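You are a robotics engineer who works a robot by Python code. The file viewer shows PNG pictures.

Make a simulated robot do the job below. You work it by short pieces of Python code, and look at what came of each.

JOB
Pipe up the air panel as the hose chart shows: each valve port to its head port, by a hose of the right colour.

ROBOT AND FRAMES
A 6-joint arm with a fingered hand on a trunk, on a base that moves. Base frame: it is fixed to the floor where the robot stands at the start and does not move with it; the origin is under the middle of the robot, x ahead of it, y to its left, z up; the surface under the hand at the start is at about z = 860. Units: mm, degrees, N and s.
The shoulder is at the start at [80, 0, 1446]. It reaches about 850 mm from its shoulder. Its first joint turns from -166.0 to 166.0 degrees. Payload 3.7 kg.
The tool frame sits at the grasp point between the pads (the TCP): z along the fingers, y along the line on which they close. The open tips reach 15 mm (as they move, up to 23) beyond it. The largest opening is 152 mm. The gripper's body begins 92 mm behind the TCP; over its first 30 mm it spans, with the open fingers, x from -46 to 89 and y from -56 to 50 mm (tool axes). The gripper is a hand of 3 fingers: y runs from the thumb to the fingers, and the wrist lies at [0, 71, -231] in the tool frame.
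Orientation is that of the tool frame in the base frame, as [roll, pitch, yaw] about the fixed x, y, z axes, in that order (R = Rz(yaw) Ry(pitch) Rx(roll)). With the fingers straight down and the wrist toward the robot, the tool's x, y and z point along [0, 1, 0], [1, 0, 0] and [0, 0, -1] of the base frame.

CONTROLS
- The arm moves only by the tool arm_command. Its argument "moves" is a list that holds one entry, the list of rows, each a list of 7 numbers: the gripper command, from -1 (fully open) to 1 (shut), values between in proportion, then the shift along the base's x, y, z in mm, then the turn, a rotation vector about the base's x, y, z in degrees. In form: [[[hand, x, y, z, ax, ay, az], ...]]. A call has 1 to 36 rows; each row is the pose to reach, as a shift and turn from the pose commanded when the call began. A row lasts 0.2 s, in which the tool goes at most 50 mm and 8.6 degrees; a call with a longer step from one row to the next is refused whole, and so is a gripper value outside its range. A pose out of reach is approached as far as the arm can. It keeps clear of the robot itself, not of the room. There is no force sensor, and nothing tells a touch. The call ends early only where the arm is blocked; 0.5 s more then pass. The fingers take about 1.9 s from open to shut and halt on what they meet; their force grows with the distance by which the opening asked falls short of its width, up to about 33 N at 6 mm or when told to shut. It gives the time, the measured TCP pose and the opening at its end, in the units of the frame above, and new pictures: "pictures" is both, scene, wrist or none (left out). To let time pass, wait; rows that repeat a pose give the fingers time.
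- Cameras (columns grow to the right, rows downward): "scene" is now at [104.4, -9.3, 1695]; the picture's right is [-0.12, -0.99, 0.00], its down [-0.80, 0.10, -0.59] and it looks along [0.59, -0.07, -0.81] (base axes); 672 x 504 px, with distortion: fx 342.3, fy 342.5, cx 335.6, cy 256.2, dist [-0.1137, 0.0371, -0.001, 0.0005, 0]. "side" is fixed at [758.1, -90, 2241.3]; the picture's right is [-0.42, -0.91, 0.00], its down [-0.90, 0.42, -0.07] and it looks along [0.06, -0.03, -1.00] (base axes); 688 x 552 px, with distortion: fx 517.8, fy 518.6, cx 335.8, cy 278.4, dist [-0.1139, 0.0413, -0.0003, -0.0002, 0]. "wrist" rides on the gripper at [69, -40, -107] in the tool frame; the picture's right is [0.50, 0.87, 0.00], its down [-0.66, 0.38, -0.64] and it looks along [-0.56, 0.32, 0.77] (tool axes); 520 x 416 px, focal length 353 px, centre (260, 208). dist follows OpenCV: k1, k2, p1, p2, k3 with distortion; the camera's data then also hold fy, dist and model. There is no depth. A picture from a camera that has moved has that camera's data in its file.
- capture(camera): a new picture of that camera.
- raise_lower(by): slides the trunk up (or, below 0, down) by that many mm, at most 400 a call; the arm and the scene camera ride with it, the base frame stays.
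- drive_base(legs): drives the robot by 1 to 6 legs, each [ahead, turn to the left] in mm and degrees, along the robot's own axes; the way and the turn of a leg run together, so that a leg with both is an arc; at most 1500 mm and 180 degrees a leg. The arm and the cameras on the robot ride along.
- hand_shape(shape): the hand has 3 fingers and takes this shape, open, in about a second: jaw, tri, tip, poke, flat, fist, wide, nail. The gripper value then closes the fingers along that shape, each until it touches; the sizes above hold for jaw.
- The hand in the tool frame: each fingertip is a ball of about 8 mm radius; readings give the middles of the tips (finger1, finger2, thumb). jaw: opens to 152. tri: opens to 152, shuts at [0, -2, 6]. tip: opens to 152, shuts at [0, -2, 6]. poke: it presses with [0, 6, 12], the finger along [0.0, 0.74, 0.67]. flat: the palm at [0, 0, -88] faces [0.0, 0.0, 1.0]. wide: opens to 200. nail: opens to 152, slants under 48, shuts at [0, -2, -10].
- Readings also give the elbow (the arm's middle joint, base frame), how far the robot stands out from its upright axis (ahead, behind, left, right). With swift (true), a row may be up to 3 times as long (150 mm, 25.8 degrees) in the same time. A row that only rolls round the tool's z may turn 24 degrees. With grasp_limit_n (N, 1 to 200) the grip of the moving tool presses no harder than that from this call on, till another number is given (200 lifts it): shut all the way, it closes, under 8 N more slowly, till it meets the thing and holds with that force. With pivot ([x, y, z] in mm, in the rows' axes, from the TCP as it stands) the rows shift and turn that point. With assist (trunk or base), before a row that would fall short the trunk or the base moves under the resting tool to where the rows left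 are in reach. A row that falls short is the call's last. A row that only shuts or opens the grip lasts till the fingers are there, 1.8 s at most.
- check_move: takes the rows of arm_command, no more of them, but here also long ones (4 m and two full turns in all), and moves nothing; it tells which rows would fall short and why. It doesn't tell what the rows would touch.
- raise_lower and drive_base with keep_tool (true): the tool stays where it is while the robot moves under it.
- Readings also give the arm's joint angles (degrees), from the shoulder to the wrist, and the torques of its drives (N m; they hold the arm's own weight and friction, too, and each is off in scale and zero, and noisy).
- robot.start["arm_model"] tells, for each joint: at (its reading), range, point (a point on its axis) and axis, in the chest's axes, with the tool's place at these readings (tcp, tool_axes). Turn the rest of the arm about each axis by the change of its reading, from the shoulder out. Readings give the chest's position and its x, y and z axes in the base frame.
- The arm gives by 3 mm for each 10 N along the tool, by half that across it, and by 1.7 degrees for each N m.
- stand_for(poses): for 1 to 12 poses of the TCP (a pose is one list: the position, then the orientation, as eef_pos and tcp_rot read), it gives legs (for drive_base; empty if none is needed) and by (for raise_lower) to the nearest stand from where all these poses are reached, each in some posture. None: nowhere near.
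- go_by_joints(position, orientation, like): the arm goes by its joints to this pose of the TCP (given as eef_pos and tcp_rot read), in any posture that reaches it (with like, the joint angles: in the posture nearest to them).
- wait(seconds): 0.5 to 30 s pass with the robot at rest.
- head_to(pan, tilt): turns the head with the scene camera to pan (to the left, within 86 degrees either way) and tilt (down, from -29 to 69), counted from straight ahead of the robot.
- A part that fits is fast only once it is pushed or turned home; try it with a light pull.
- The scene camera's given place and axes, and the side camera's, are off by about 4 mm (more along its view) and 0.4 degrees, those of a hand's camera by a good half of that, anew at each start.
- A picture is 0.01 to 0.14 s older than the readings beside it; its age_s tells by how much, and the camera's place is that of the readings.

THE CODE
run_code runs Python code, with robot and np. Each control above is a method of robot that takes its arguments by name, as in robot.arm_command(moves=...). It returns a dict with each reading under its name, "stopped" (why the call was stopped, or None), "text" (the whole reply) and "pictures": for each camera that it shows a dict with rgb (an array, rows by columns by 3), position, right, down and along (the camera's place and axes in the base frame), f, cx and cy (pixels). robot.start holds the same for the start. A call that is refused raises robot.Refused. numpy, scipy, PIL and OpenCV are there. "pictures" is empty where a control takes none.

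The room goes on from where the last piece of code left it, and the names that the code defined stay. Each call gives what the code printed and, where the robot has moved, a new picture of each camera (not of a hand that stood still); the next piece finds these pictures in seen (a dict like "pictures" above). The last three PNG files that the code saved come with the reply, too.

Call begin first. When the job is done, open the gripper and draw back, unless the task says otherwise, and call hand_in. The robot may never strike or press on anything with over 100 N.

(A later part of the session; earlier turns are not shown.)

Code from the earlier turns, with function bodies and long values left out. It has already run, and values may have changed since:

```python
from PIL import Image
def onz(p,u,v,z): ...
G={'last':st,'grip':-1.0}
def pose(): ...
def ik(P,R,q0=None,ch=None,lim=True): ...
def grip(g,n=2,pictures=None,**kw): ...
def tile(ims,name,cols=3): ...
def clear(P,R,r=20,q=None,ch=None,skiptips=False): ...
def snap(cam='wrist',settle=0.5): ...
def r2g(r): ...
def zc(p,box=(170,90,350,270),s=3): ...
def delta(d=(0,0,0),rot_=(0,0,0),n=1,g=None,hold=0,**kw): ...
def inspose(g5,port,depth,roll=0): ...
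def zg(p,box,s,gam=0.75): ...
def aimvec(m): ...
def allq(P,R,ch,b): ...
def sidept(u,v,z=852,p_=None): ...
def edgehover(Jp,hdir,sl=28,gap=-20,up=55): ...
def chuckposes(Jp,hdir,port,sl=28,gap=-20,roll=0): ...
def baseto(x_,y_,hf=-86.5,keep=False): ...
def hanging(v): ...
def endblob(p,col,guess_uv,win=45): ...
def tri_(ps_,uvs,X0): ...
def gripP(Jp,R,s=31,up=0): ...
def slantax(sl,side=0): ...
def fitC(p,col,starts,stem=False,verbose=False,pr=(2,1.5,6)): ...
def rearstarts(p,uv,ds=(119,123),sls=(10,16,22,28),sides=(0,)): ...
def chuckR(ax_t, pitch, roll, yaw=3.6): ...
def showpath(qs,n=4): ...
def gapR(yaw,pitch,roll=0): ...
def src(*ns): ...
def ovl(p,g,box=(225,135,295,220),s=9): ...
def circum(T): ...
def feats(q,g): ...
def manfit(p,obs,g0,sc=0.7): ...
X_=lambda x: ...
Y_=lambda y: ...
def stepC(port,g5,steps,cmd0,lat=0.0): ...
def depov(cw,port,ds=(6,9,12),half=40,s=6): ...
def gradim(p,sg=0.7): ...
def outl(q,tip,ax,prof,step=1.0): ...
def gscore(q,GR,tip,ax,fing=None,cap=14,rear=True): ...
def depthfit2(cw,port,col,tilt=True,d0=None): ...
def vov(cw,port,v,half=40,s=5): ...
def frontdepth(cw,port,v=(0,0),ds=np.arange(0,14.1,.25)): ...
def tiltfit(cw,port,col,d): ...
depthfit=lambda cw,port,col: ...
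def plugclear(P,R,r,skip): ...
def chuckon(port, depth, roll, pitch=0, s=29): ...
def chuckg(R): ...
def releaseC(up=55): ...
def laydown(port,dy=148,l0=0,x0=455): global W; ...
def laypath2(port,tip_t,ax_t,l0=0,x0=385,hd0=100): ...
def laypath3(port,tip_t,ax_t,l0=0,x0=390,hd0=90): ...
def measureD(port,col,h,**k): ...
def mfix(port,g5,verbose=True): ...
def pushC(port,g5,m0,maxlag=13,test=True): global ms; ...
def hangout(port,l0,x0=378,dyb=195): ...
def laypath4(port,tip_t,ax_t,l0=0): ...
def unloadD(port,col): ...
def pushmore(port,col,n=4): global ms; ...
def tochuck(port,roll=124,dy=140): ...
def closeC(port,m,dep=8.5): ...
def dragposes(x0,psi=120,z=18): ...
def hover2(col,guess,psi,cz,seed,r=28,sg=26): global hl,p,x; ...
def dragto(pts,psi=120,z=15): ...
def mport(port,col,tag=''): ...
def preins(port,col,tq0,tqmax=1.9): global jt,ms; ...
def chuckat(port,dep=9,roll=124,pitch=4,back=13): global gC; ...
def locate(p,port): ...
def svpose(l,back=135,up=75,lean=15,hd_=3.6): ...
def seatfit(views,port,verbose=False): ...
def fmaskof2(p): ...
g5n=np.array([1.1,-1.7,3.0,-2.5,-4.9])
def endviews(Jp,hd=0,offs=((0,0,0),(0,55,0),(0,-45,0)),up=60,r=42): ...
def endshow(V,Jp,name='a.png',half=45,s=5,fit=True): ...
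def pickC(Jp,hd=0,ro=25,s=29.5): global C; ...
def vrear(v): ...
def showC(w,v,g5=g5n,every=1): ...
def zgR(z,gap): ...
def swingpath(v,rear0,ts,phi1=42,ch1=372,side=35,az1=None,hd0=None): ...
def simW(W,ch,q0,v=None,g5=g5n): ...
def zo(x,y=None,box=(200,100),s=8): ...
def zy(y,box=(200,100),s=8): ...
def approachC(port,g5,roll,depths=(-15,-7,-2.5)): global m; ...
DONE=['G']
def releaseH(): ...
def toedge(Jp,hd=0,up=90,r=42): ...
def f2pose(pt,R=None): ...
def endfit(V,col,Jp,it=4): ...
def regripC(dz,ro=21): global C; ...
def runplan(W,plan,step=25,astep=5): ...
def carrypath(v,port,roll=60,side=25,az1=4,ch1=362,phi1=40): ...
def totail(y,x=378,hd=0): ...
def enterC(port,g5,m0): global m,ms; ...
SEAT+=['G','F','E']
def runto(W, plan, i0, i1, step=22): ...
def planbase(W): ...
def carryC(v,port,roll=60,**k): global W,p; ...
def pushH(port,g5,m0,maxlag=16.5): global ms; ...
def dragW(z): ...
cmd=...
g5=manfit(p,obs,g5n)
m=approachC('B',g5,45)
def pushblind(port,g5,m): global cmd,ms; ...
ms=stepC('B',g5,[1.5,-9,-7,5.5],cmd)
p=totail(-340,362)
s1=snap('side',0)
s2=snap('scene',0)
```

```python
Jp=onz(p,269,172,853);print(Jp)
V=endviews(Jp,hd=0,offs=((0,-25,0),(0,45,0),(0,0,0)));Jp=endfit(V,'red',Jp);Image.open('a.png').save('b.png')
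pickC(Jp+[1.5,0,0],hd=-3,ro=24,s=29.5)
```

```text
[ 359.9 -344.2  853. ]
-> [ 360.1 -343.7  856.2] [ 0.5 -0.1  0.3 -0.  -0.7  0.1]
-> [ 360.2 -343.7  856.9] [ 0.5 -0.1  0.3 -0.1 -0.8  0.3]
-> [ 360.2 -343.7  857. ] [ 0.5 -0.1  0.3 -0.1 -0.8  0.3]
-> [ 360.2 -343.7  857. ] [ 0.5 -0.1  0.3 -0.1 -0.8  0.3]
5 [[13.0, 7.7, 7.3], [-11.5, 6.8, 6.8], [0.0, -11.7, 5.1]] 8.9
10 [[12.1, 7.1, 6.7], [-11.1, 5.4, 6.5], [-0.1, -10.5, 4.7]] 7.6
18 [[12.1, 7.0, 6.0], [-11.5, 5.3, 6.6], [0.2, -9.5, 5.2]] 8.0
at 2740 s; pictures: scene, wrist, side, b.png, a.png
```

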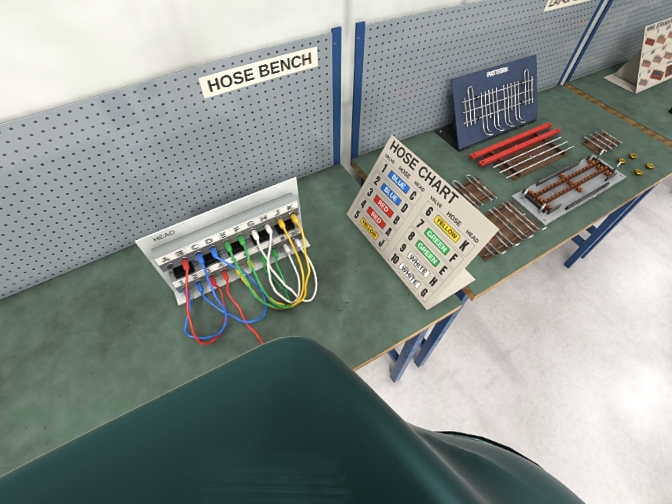

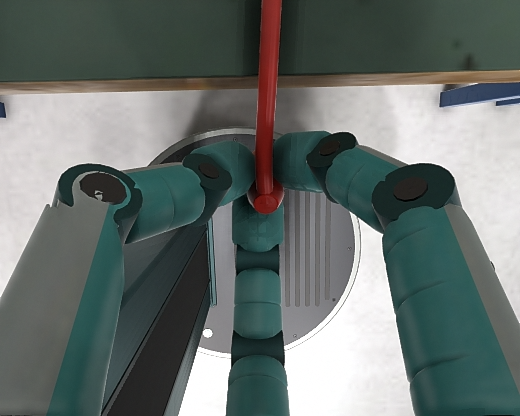

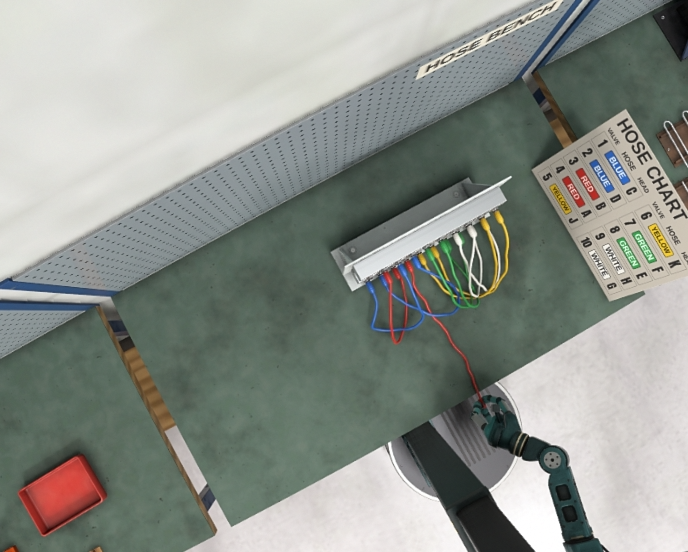

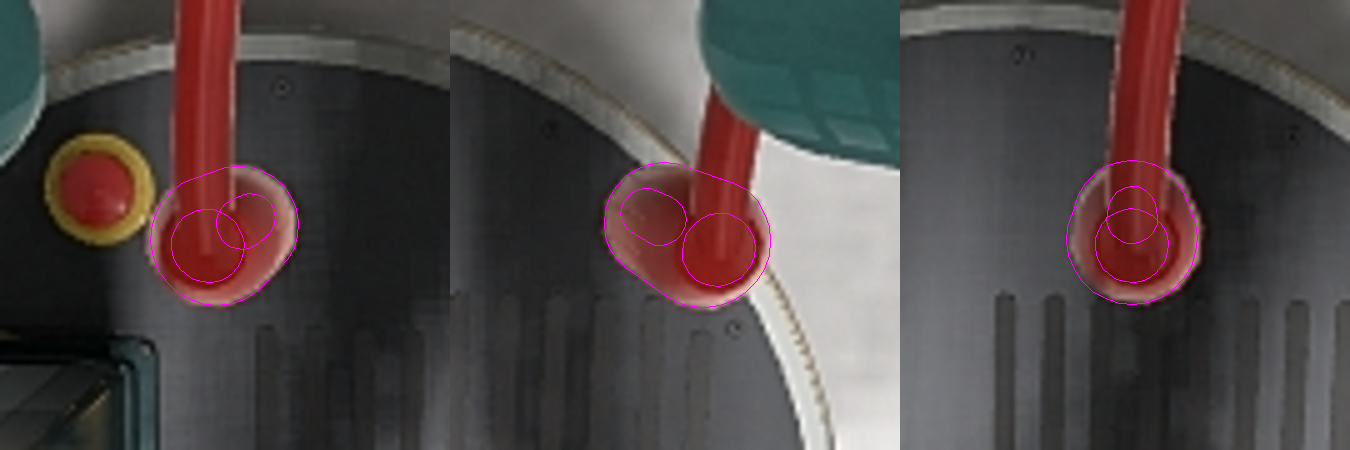

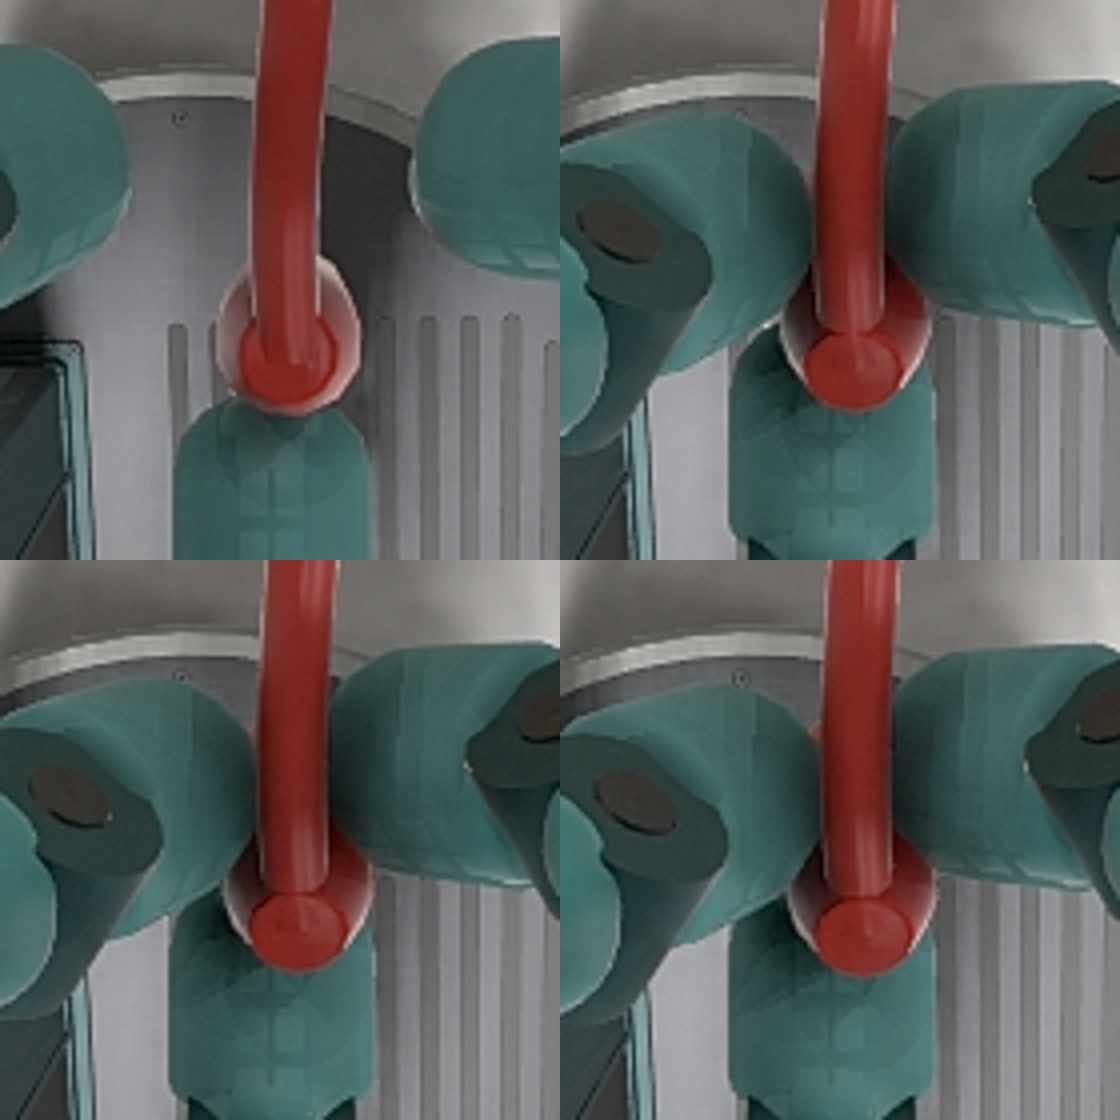

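```python
grip(r2g(21),3,grasp_limit_n=200);delta([-1,0,0],n=1);regripC(2.5);Image.open('a.png').save('c.png')
```

```text
5 [[13.3, 7.3, 6.5], [-12.0, 7.6, 7.3], [-0.4, -9.7, 5.2]] 8.0
10 [[12.4, 7.0, 5.5], [-10.7, 7.4, 5.9], [-0.2, -8.8, 4.4]] 8.3
18 [[12.4, 7.0, 5.5], [-11.4, 5.5, 6.1], [0.2, -8.9, 4.6]] 8.5
at 2748 s; pictures: scene, wrist, side, a.png, c.png
```

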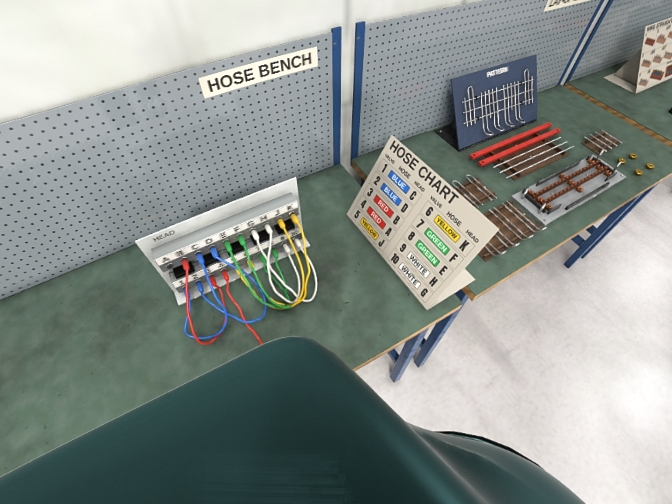

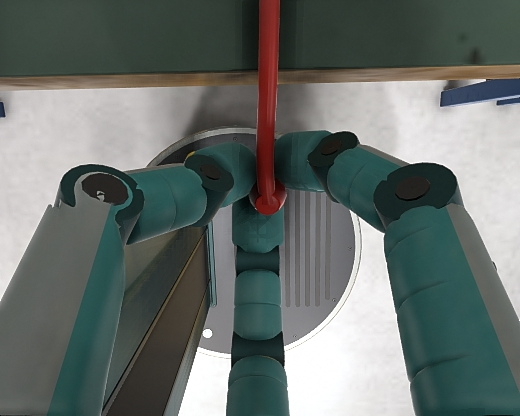

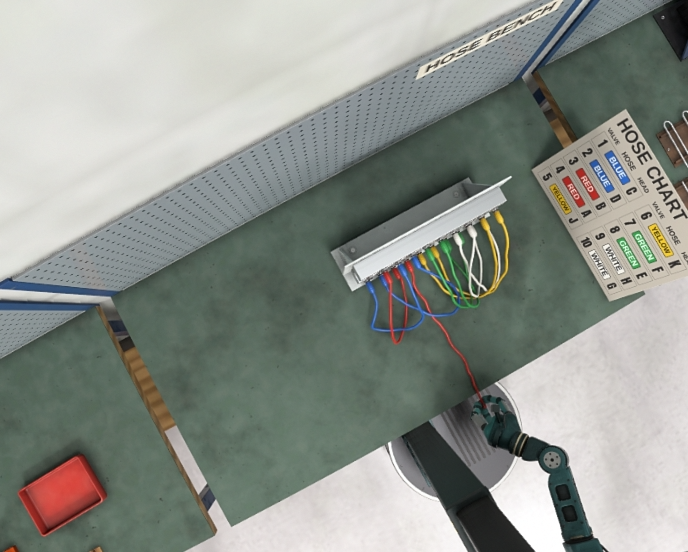

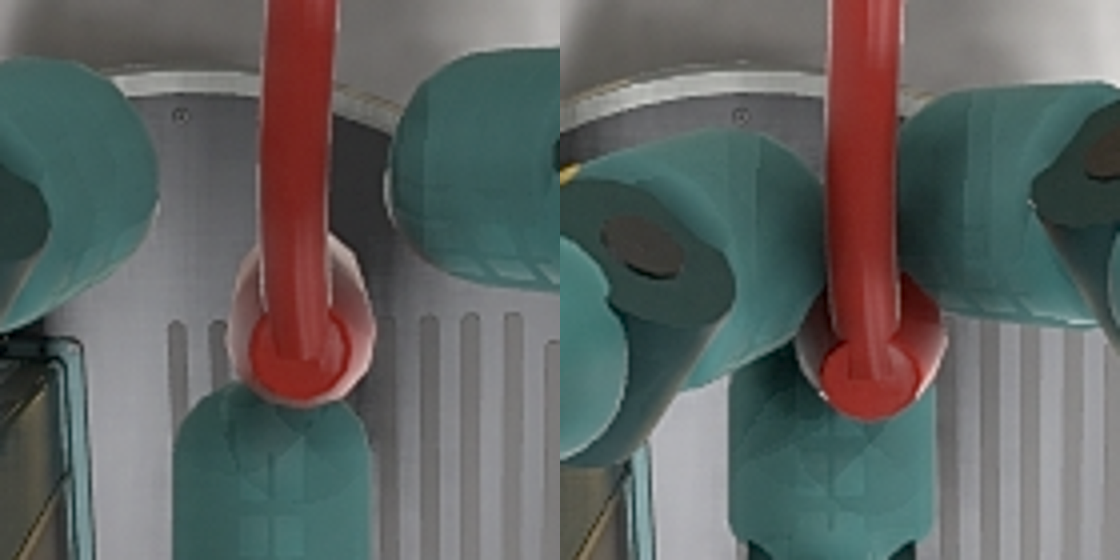

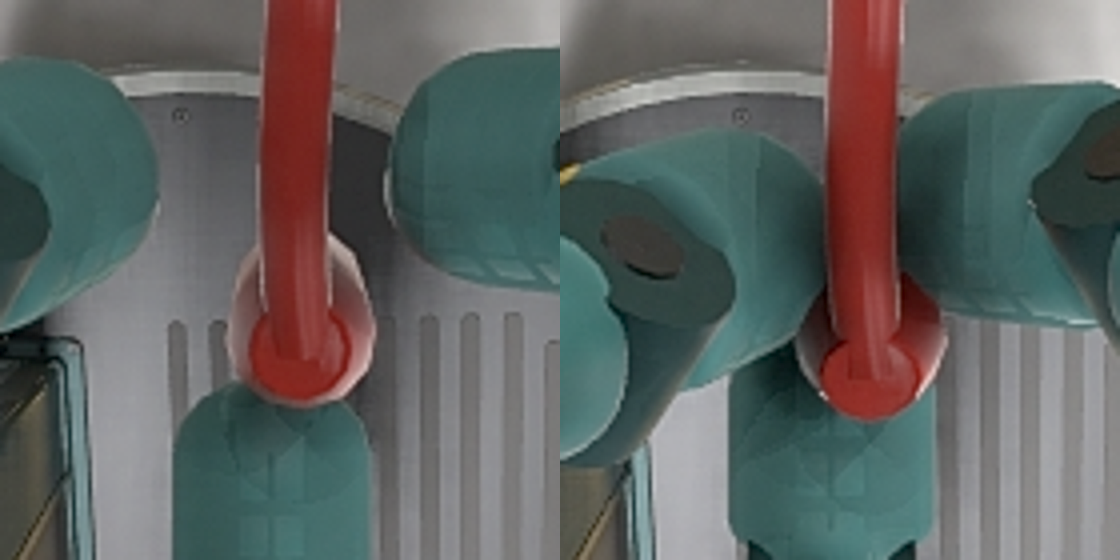

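```python
carryC('4','A',roll=50,az1=-14,ch1=358,phi1=38,side=24)
```

```text
[(0, 0, 5), (-130.0, 4, 17)]
[[ 12.4   7.    5.5]
 [-11.4   5.5   6.1]
 [ -0.3  -8.4   3.9]] (['A'], array([-0.78,  0.6 ,  2.41,  0.  , -0.02, -0.  ]), 0.0006404517167830513) [118.8, -184.5, -86.2]
at 2768 s; pictures: scene, wrist, side, b.png, a.png
```

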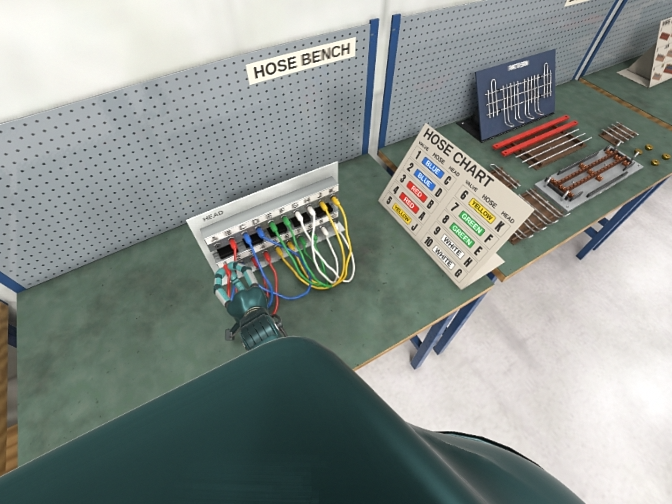

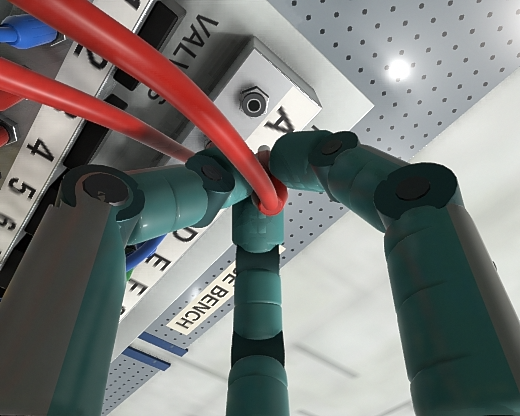

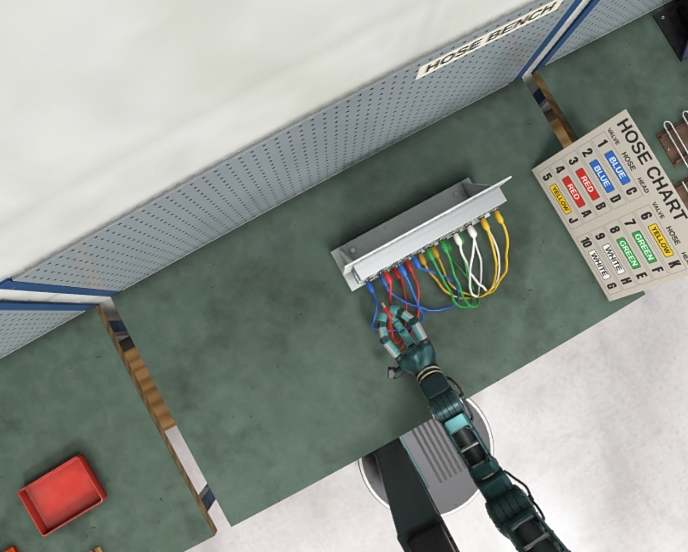

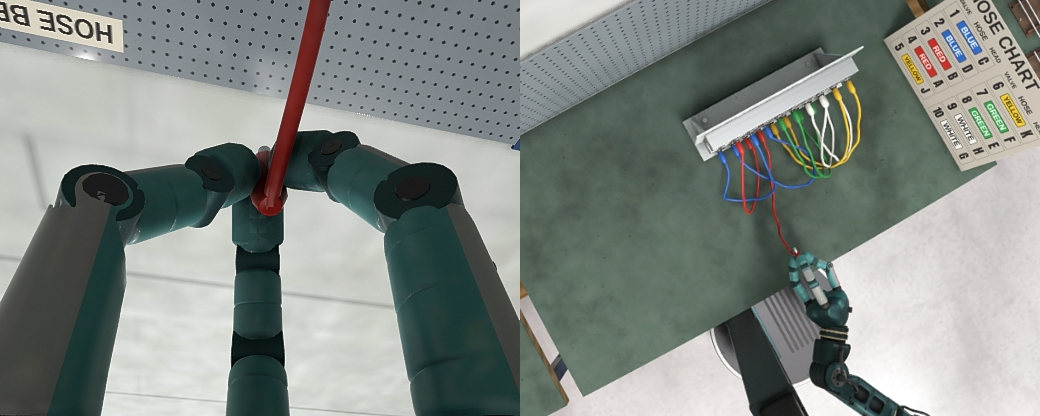

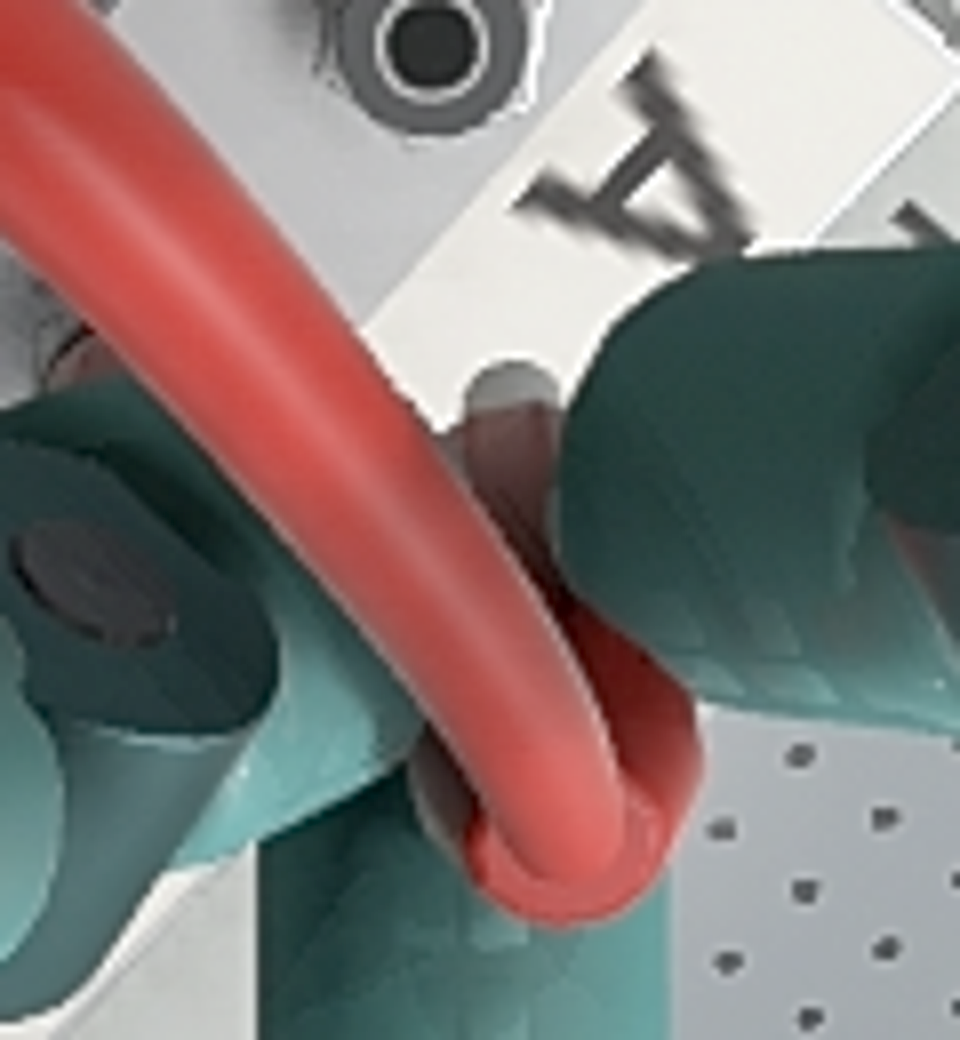

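```python
obs=dict(wl=(zo(408),.5),wr=(zo(704),.4),rb=(zy(926),.4),rl=(zo(466),.6),rr=(zo(666),.6),st=(zy(401),.5),tt=(zy(360),.3),tx=(zo(513),.4))
g5=manfit(p,obs,g5n);print(g5);print(ik(*inspose(g5,'A',30,55)))
Image.fromarray(ovl(p,g5,(225,135,305,225),8)).save('c.png')
for ro in (45,50,55,60): print(ro,plugclear(*inspose(g5,'A',15,ro),12,'A'),plugclear(*inspose(g5,'A',14,ro),20,'A'))
G['off']=np.array([-0.7,0.6,1.6]);m=approachC('A',g5,55)
```

```text
cc [0.65 3.67 5.46] res [ 0.8 -0.3 -0.1 -0.1 -0.3  0.5 -0.2 -0.  -0.4  0.4  0. ] tip (array([ 0.07,  2.32, 34.95]), array([-0.03, -0.04,  1.  ])) sd [0.38 0.28 0.78] [0.4 0.4]
[ 0.92  3.4   4.98  2.07 -1.63]
(array([-92.6 ,  25.97,   0.  ,  51.77,  -9.08, -26.04,   4.92]), np.float64(0.002160575815267869))
45 (6.5, 'B', 'f2') (7.2, 'B', 'f2')
50 (4.4, 'B', 'f2') (4.5, 'B', 'f2')
55 (2.4, 'B', 'f2') (1.8, 'B', 'f2')
60 (0.5, 'B', 'f2') (-0.8, 'B', 'f2')
d,l,u [-27.   -0.2  -0.6] ang [0.3 0.1] ['A'] off [-0.4  1.8  1.6 -0.  -0.   0. ] tq [-0.98, 8.64, 1.47, 3.88]
d,l,u [-14.6  -0.2  -0.3] ang [0.3 0.2] ['A'] off [-0.7 -0.1  0.8 -0.   0.  -0. ] tq [-0.89, 9.89, 1.08, 3.8]
d,l,u [-7.6  1.3  0.5] ang [0.3 0.2] ['A'] off [-0.7 -0.5  0.6 -0.   0.  -0. ] tq [-0.86, 9.88, 1.48, 3.66]
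d,l,u [-3.4 -0.4 -0.1] ang [0.3 0.2] ['A'] off [-1.4 -0.8  2.2  0.  -0.  -0. ] tq [-1.18, 10.84, 1.43, 4.28]
at 2774 s; pictures: scene, wrist, side, c.png, a.png
```

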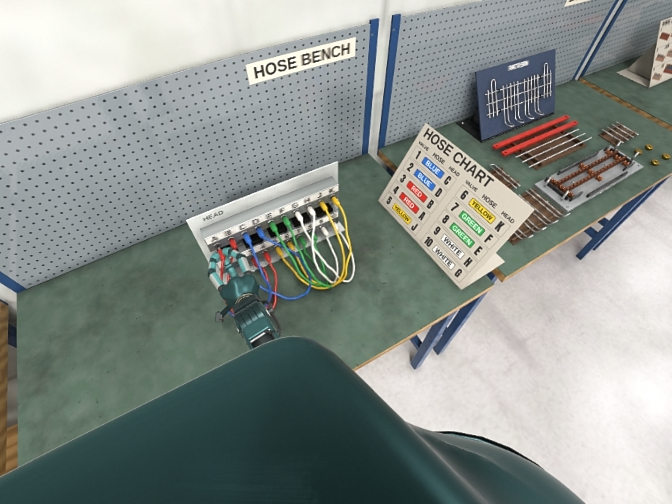

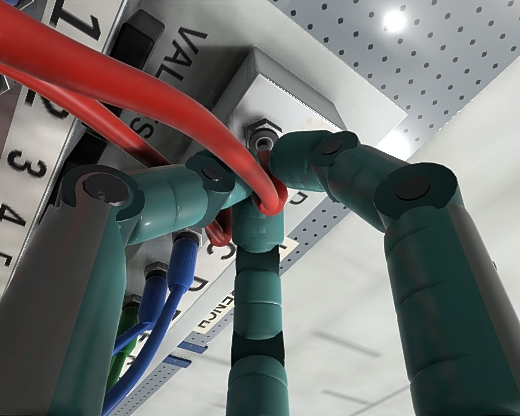

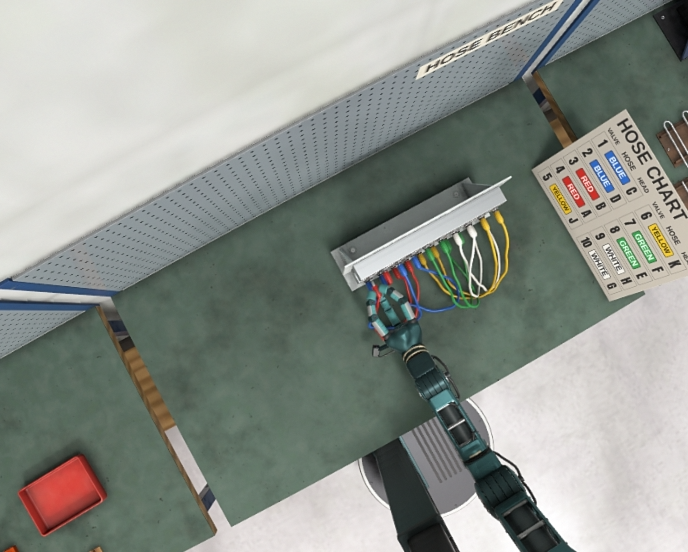

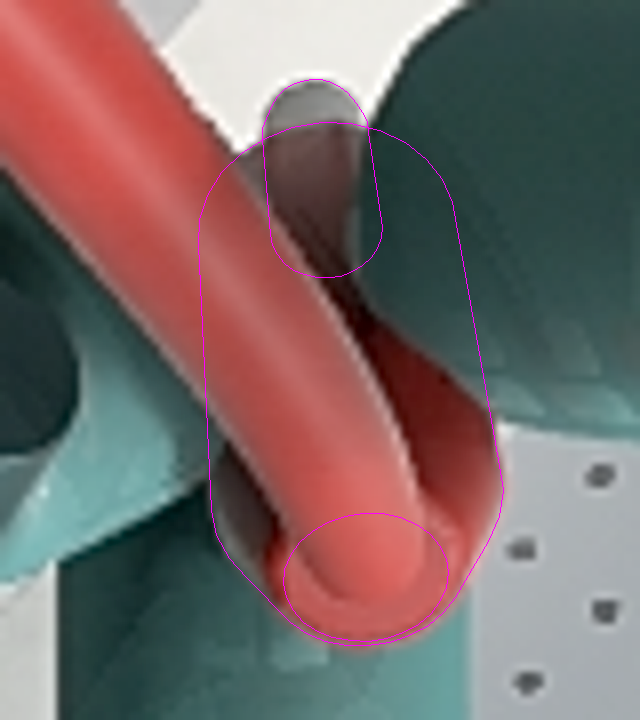

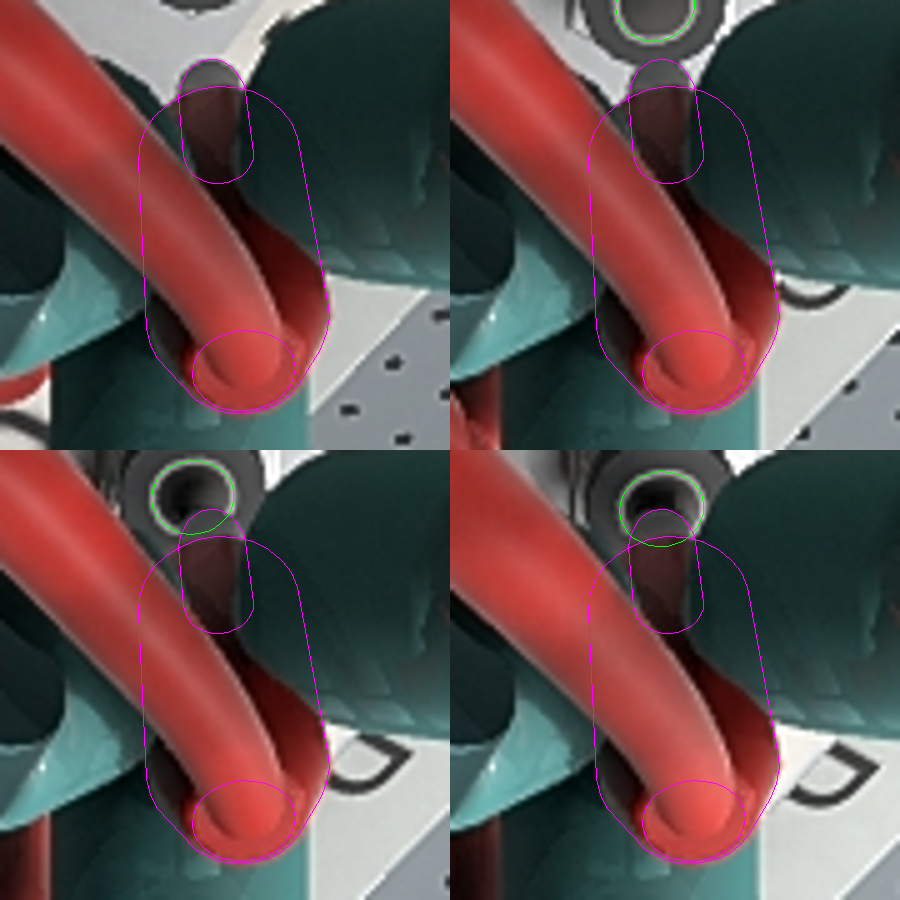

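```python
ent=enterC('A',g5,m);print(ent,[k['names'] for k in ms])
```

```text
cmd -0.1 d,l,u [ 0.4 -1.2  1. ] ang [0.3 0.3] 1 tq [-0.61, 10.39, 1.07, 4.64, 0.02, 1.21, 0.25] tips [5.5 6.1 3.9]
cmd 3.2 d,l,u [ 3.3 -0.5  2.1] ang [0.4 0.2] 1 tq [0.14, 10.73, 0.98, 4.04, 0.06, 1.21, 0.26] tips [5.5 6.1 3.9]
True [['A'], ['lab0.81'], ['lab0.69']]
at 2776 s; pictures: scene, wrist, side, b.png
```

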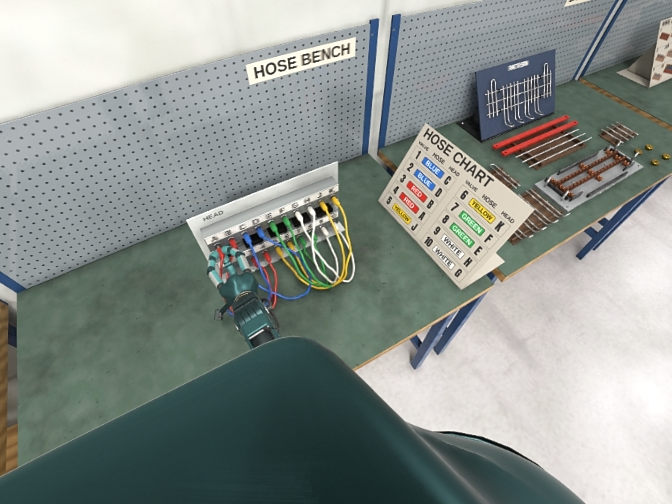

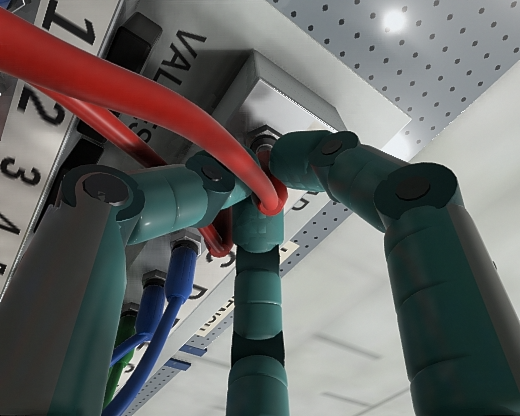

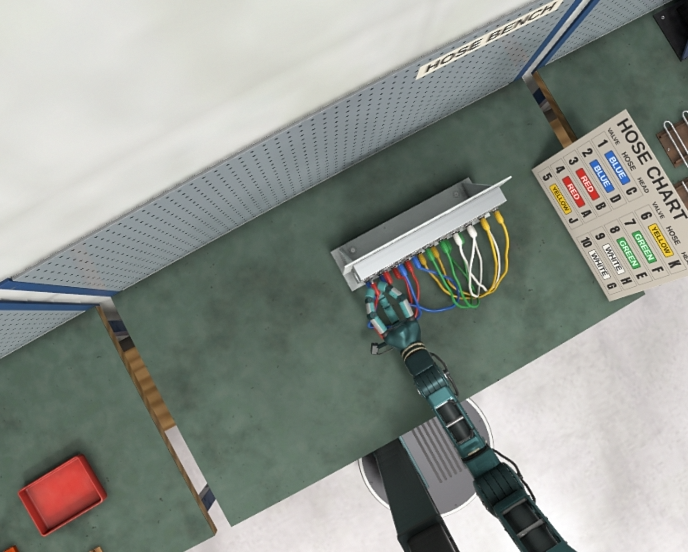

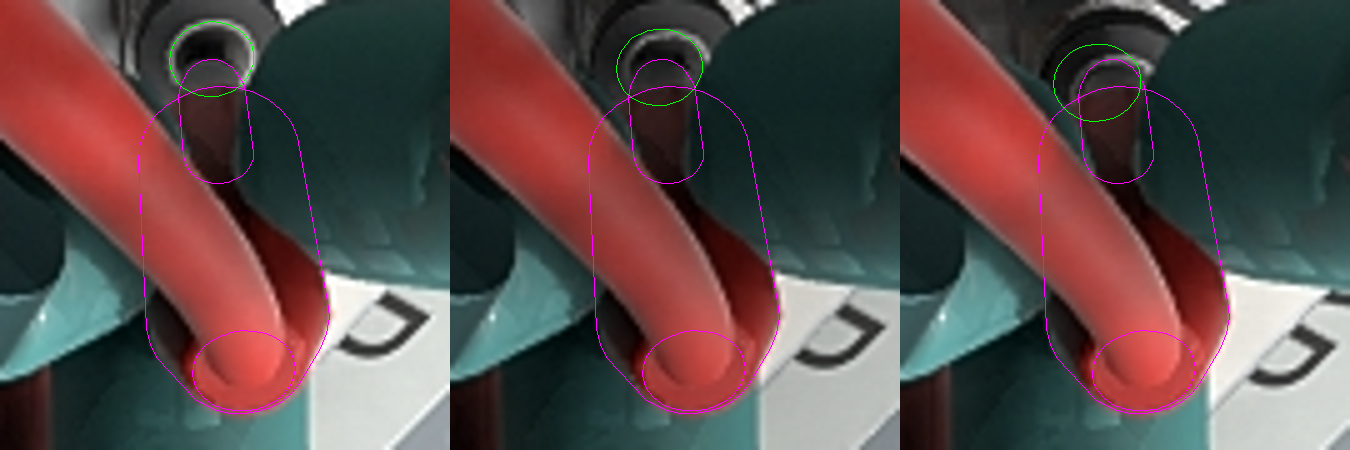

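```python
G['ref']=None;G['off']=np.array([-0.8,0.3,1.3]);ok=pushblind('A',g5,m)
tile([zg(k['p'],(212,105,312,215),4,0.6) for k in ms[-6:]],'c.png',3)
```

```text
cmd 5.7 d,l,u [ 3.5 -1.  -1.1] ang [0.2 0.1] 0 tq [-0.08, 11.9, 1.24, 3.96, 0.03, 1.32, 0.26] tips [5.5 6.1 3.9]
cmd 8.2 d,l,u [ 4.5 -0.3 -1. ] ang [0.5 0.2] 0 tq [0.15, 13.18, 1.45, 3.27, -0.01, 1.35, 0.39] tips [5.5 6.1 3.9]
cmd 10.7 d,l,u [ 7.7 -1.  -0.3] ang [0.4 0.1] 0 tq [-0.58, 13.49, 0.47, 5.12, -0.01, 1.41, 0.36] tips [5.5 6.1 3.9]
cmd 13.2 d,l,u [ 9.5 -0.6 -0.1] ang [0.3 0.3] 0 tq [0.11, 14.45, 1.1, 4.06, -0.03, 1.54, 0.34] tips [5.5 6.1 3.9]
cmd 15.7 d,l,u [10.  -0.7 -0.3] ang [0.3 0.3] 0 tq [-0.71, 15.14, 0.68, 3.58, -0.02, 1.5, 0.31] tips [5.6 6.1 3.9]
cmd 18.2 d,l,u [10.5 -0.7 -0.5] ang [0.4 0.2] 0 tq [0.14, 16.77, 1.21, 4.68, 0.02, 1.67, 0.34] tips [5.6 6.1 3.9]
cmd 20.7 d,l,u [14.3  0.3 -1.4] ang [0.3 0.2] 0 tq [-0.71, 15.15, 0.97, 4.85, 0.02, 1.67, 0.31] tips [5.6 6.1 3.9]
True [(9.25, 19.8), (9.75, 20.0), (0.25, 2.3)]
at 2782 s; pictures: scene, wrist, side, c.png
```

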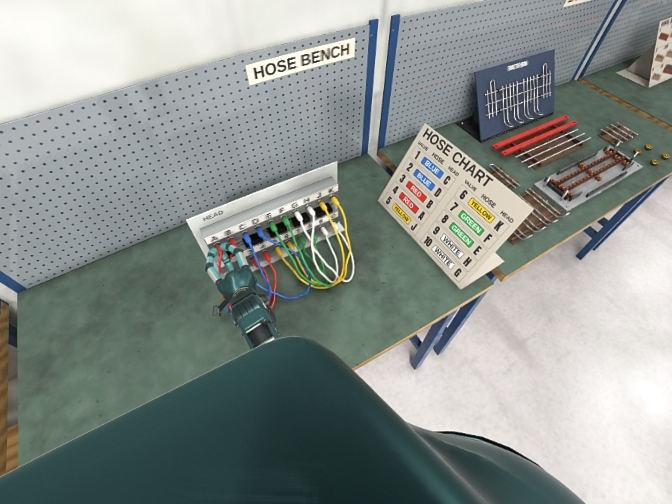

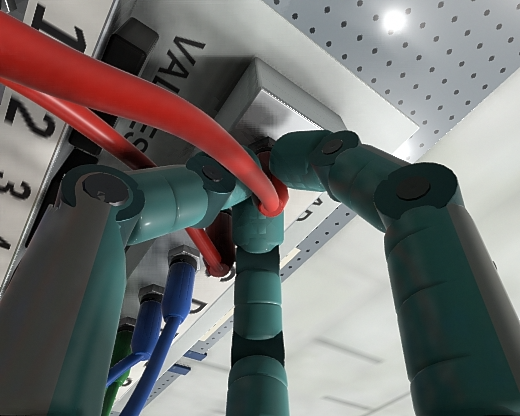

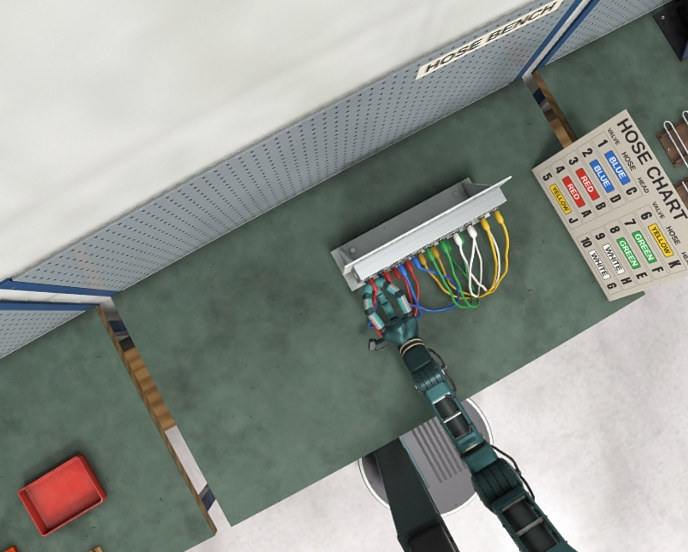

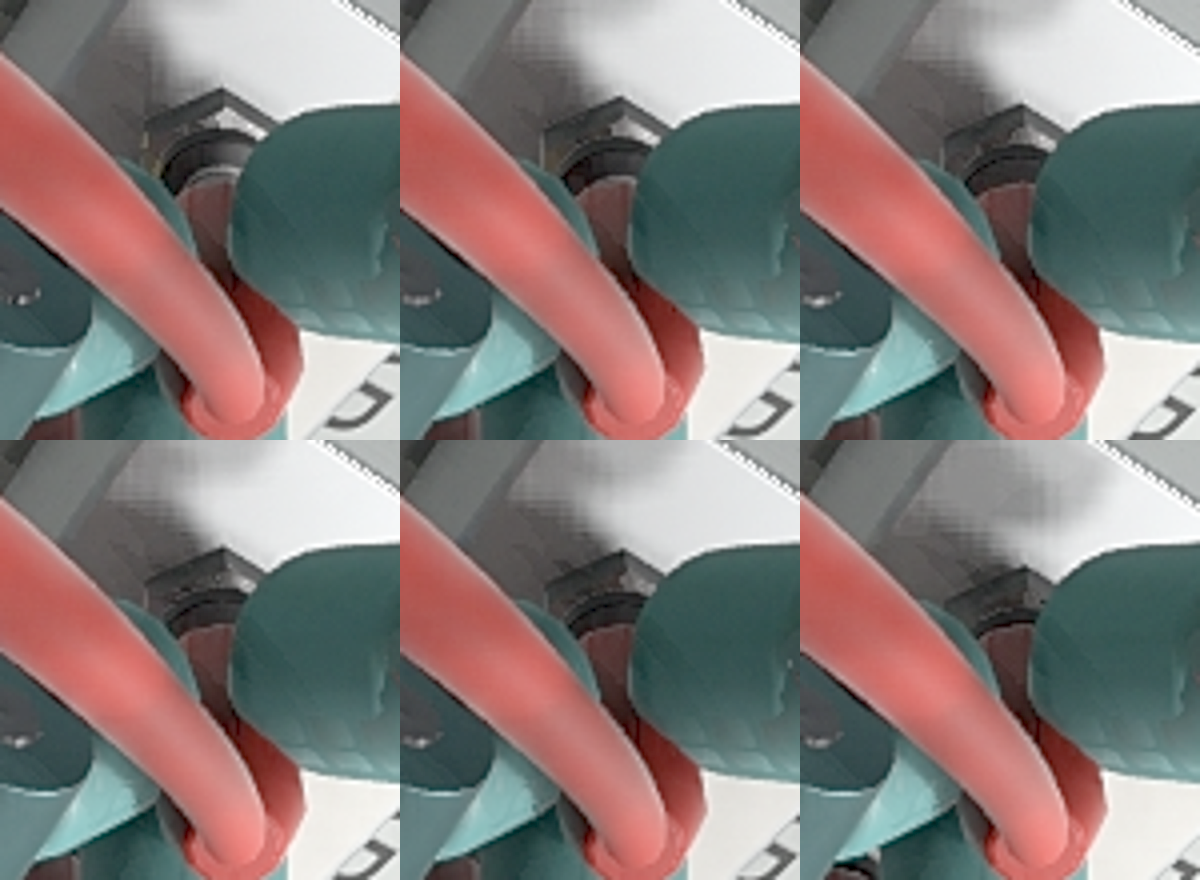

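```python
ms=stepC('A',g5,[1.5,-9,-7,5.5],cmd)
tile([zg(k['p'],(212,105,312,215),4,0.6) for k in ms],'c.png',4)
```

```text
cmd 22.2 d,l,u [14.5  0.3 -1.4] ang [0.3 0.3] 0 tq [-0.66, 17.01, 0.62, 5.25, 0.03, 1.55, 0.25] tips [5.6 6.1 3.9]
cmd 13.2 d,l,u [13.2 -0.6 -0.1] ang [0.3 0.2] 0 tq [-0.48, 11.84, 1.7, 3.62, -0.01, 1.07, 0.28] tips [5.6 5.5 3.9]
cmd 6.2 d,l,u [12.3  0.1  1.8] ang [0.3 0.2] 0 tq [-1.14, 6.14, 1.22, 3.12, 0.13, 0.71, 0.21] tips [7.6 5.5 3.9]
cmd 11.7 d,l,u [13.6 -0.8  0. ] ang [0.2 0.4] 0 tq [-1.12, 9.56, 0.99, 3.24, 0.03, 0.79, 0.19] tips [7.6 5.5 3.9]
at 2787 s; pictures: scene, wrist, side, c.png
```

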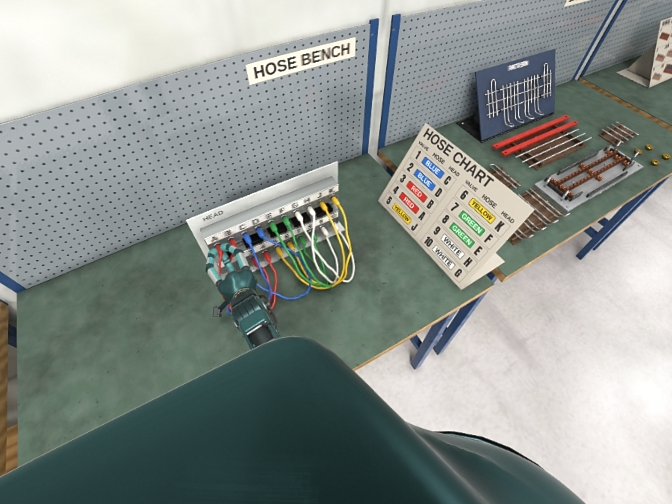

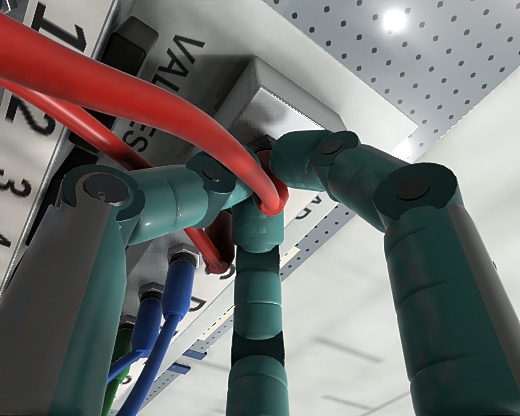

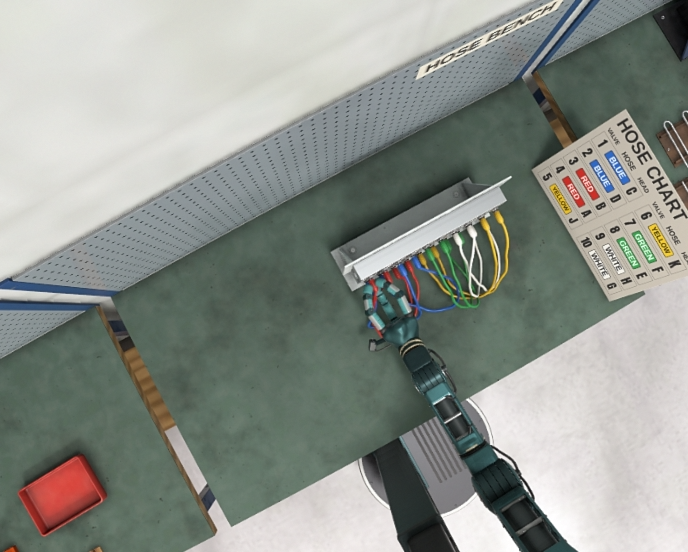

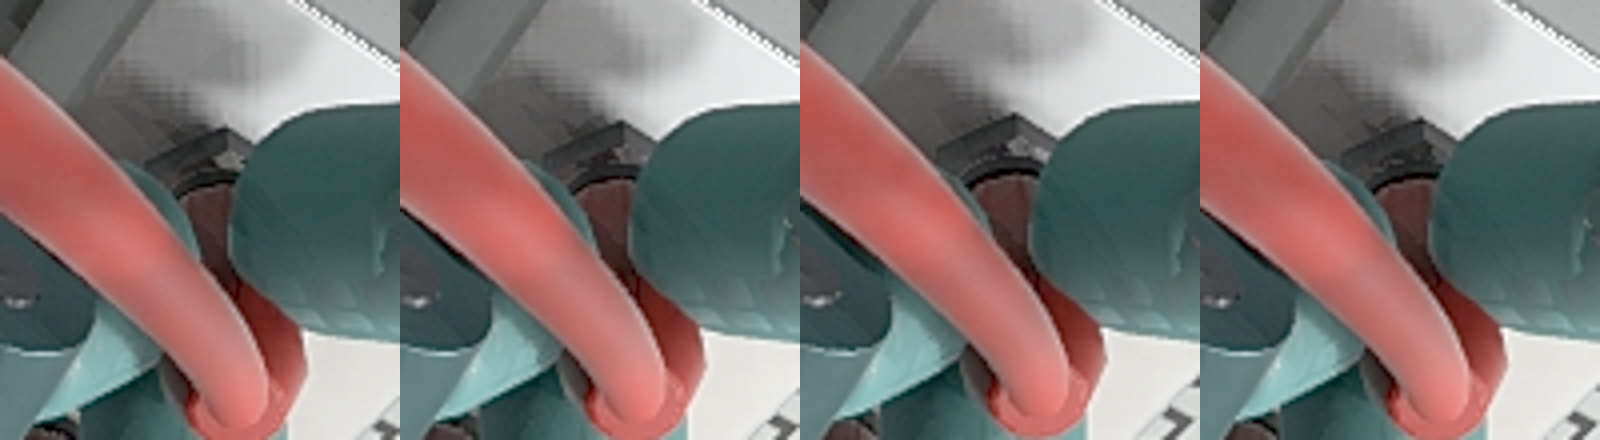

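```python
releaseH();DONE.append('A');print(DONE,pose()[0],G['last']['joint angles'],clear(*pose(),20,np.array(G['last']['joint angles'])))
```

```text
['G', 'F', 'E', 'H', 'J', 'K', 'C', 'D', 'B', 'A'] [ 658.  -207.6 1105.9] [-93.3, 0.9, 0.0, 105.0, -5.3, -54.0, 0.0] (126.5, 'headfit', 'thtip')
at 2793 s; pictures: scene, wrist, side, a.png
```

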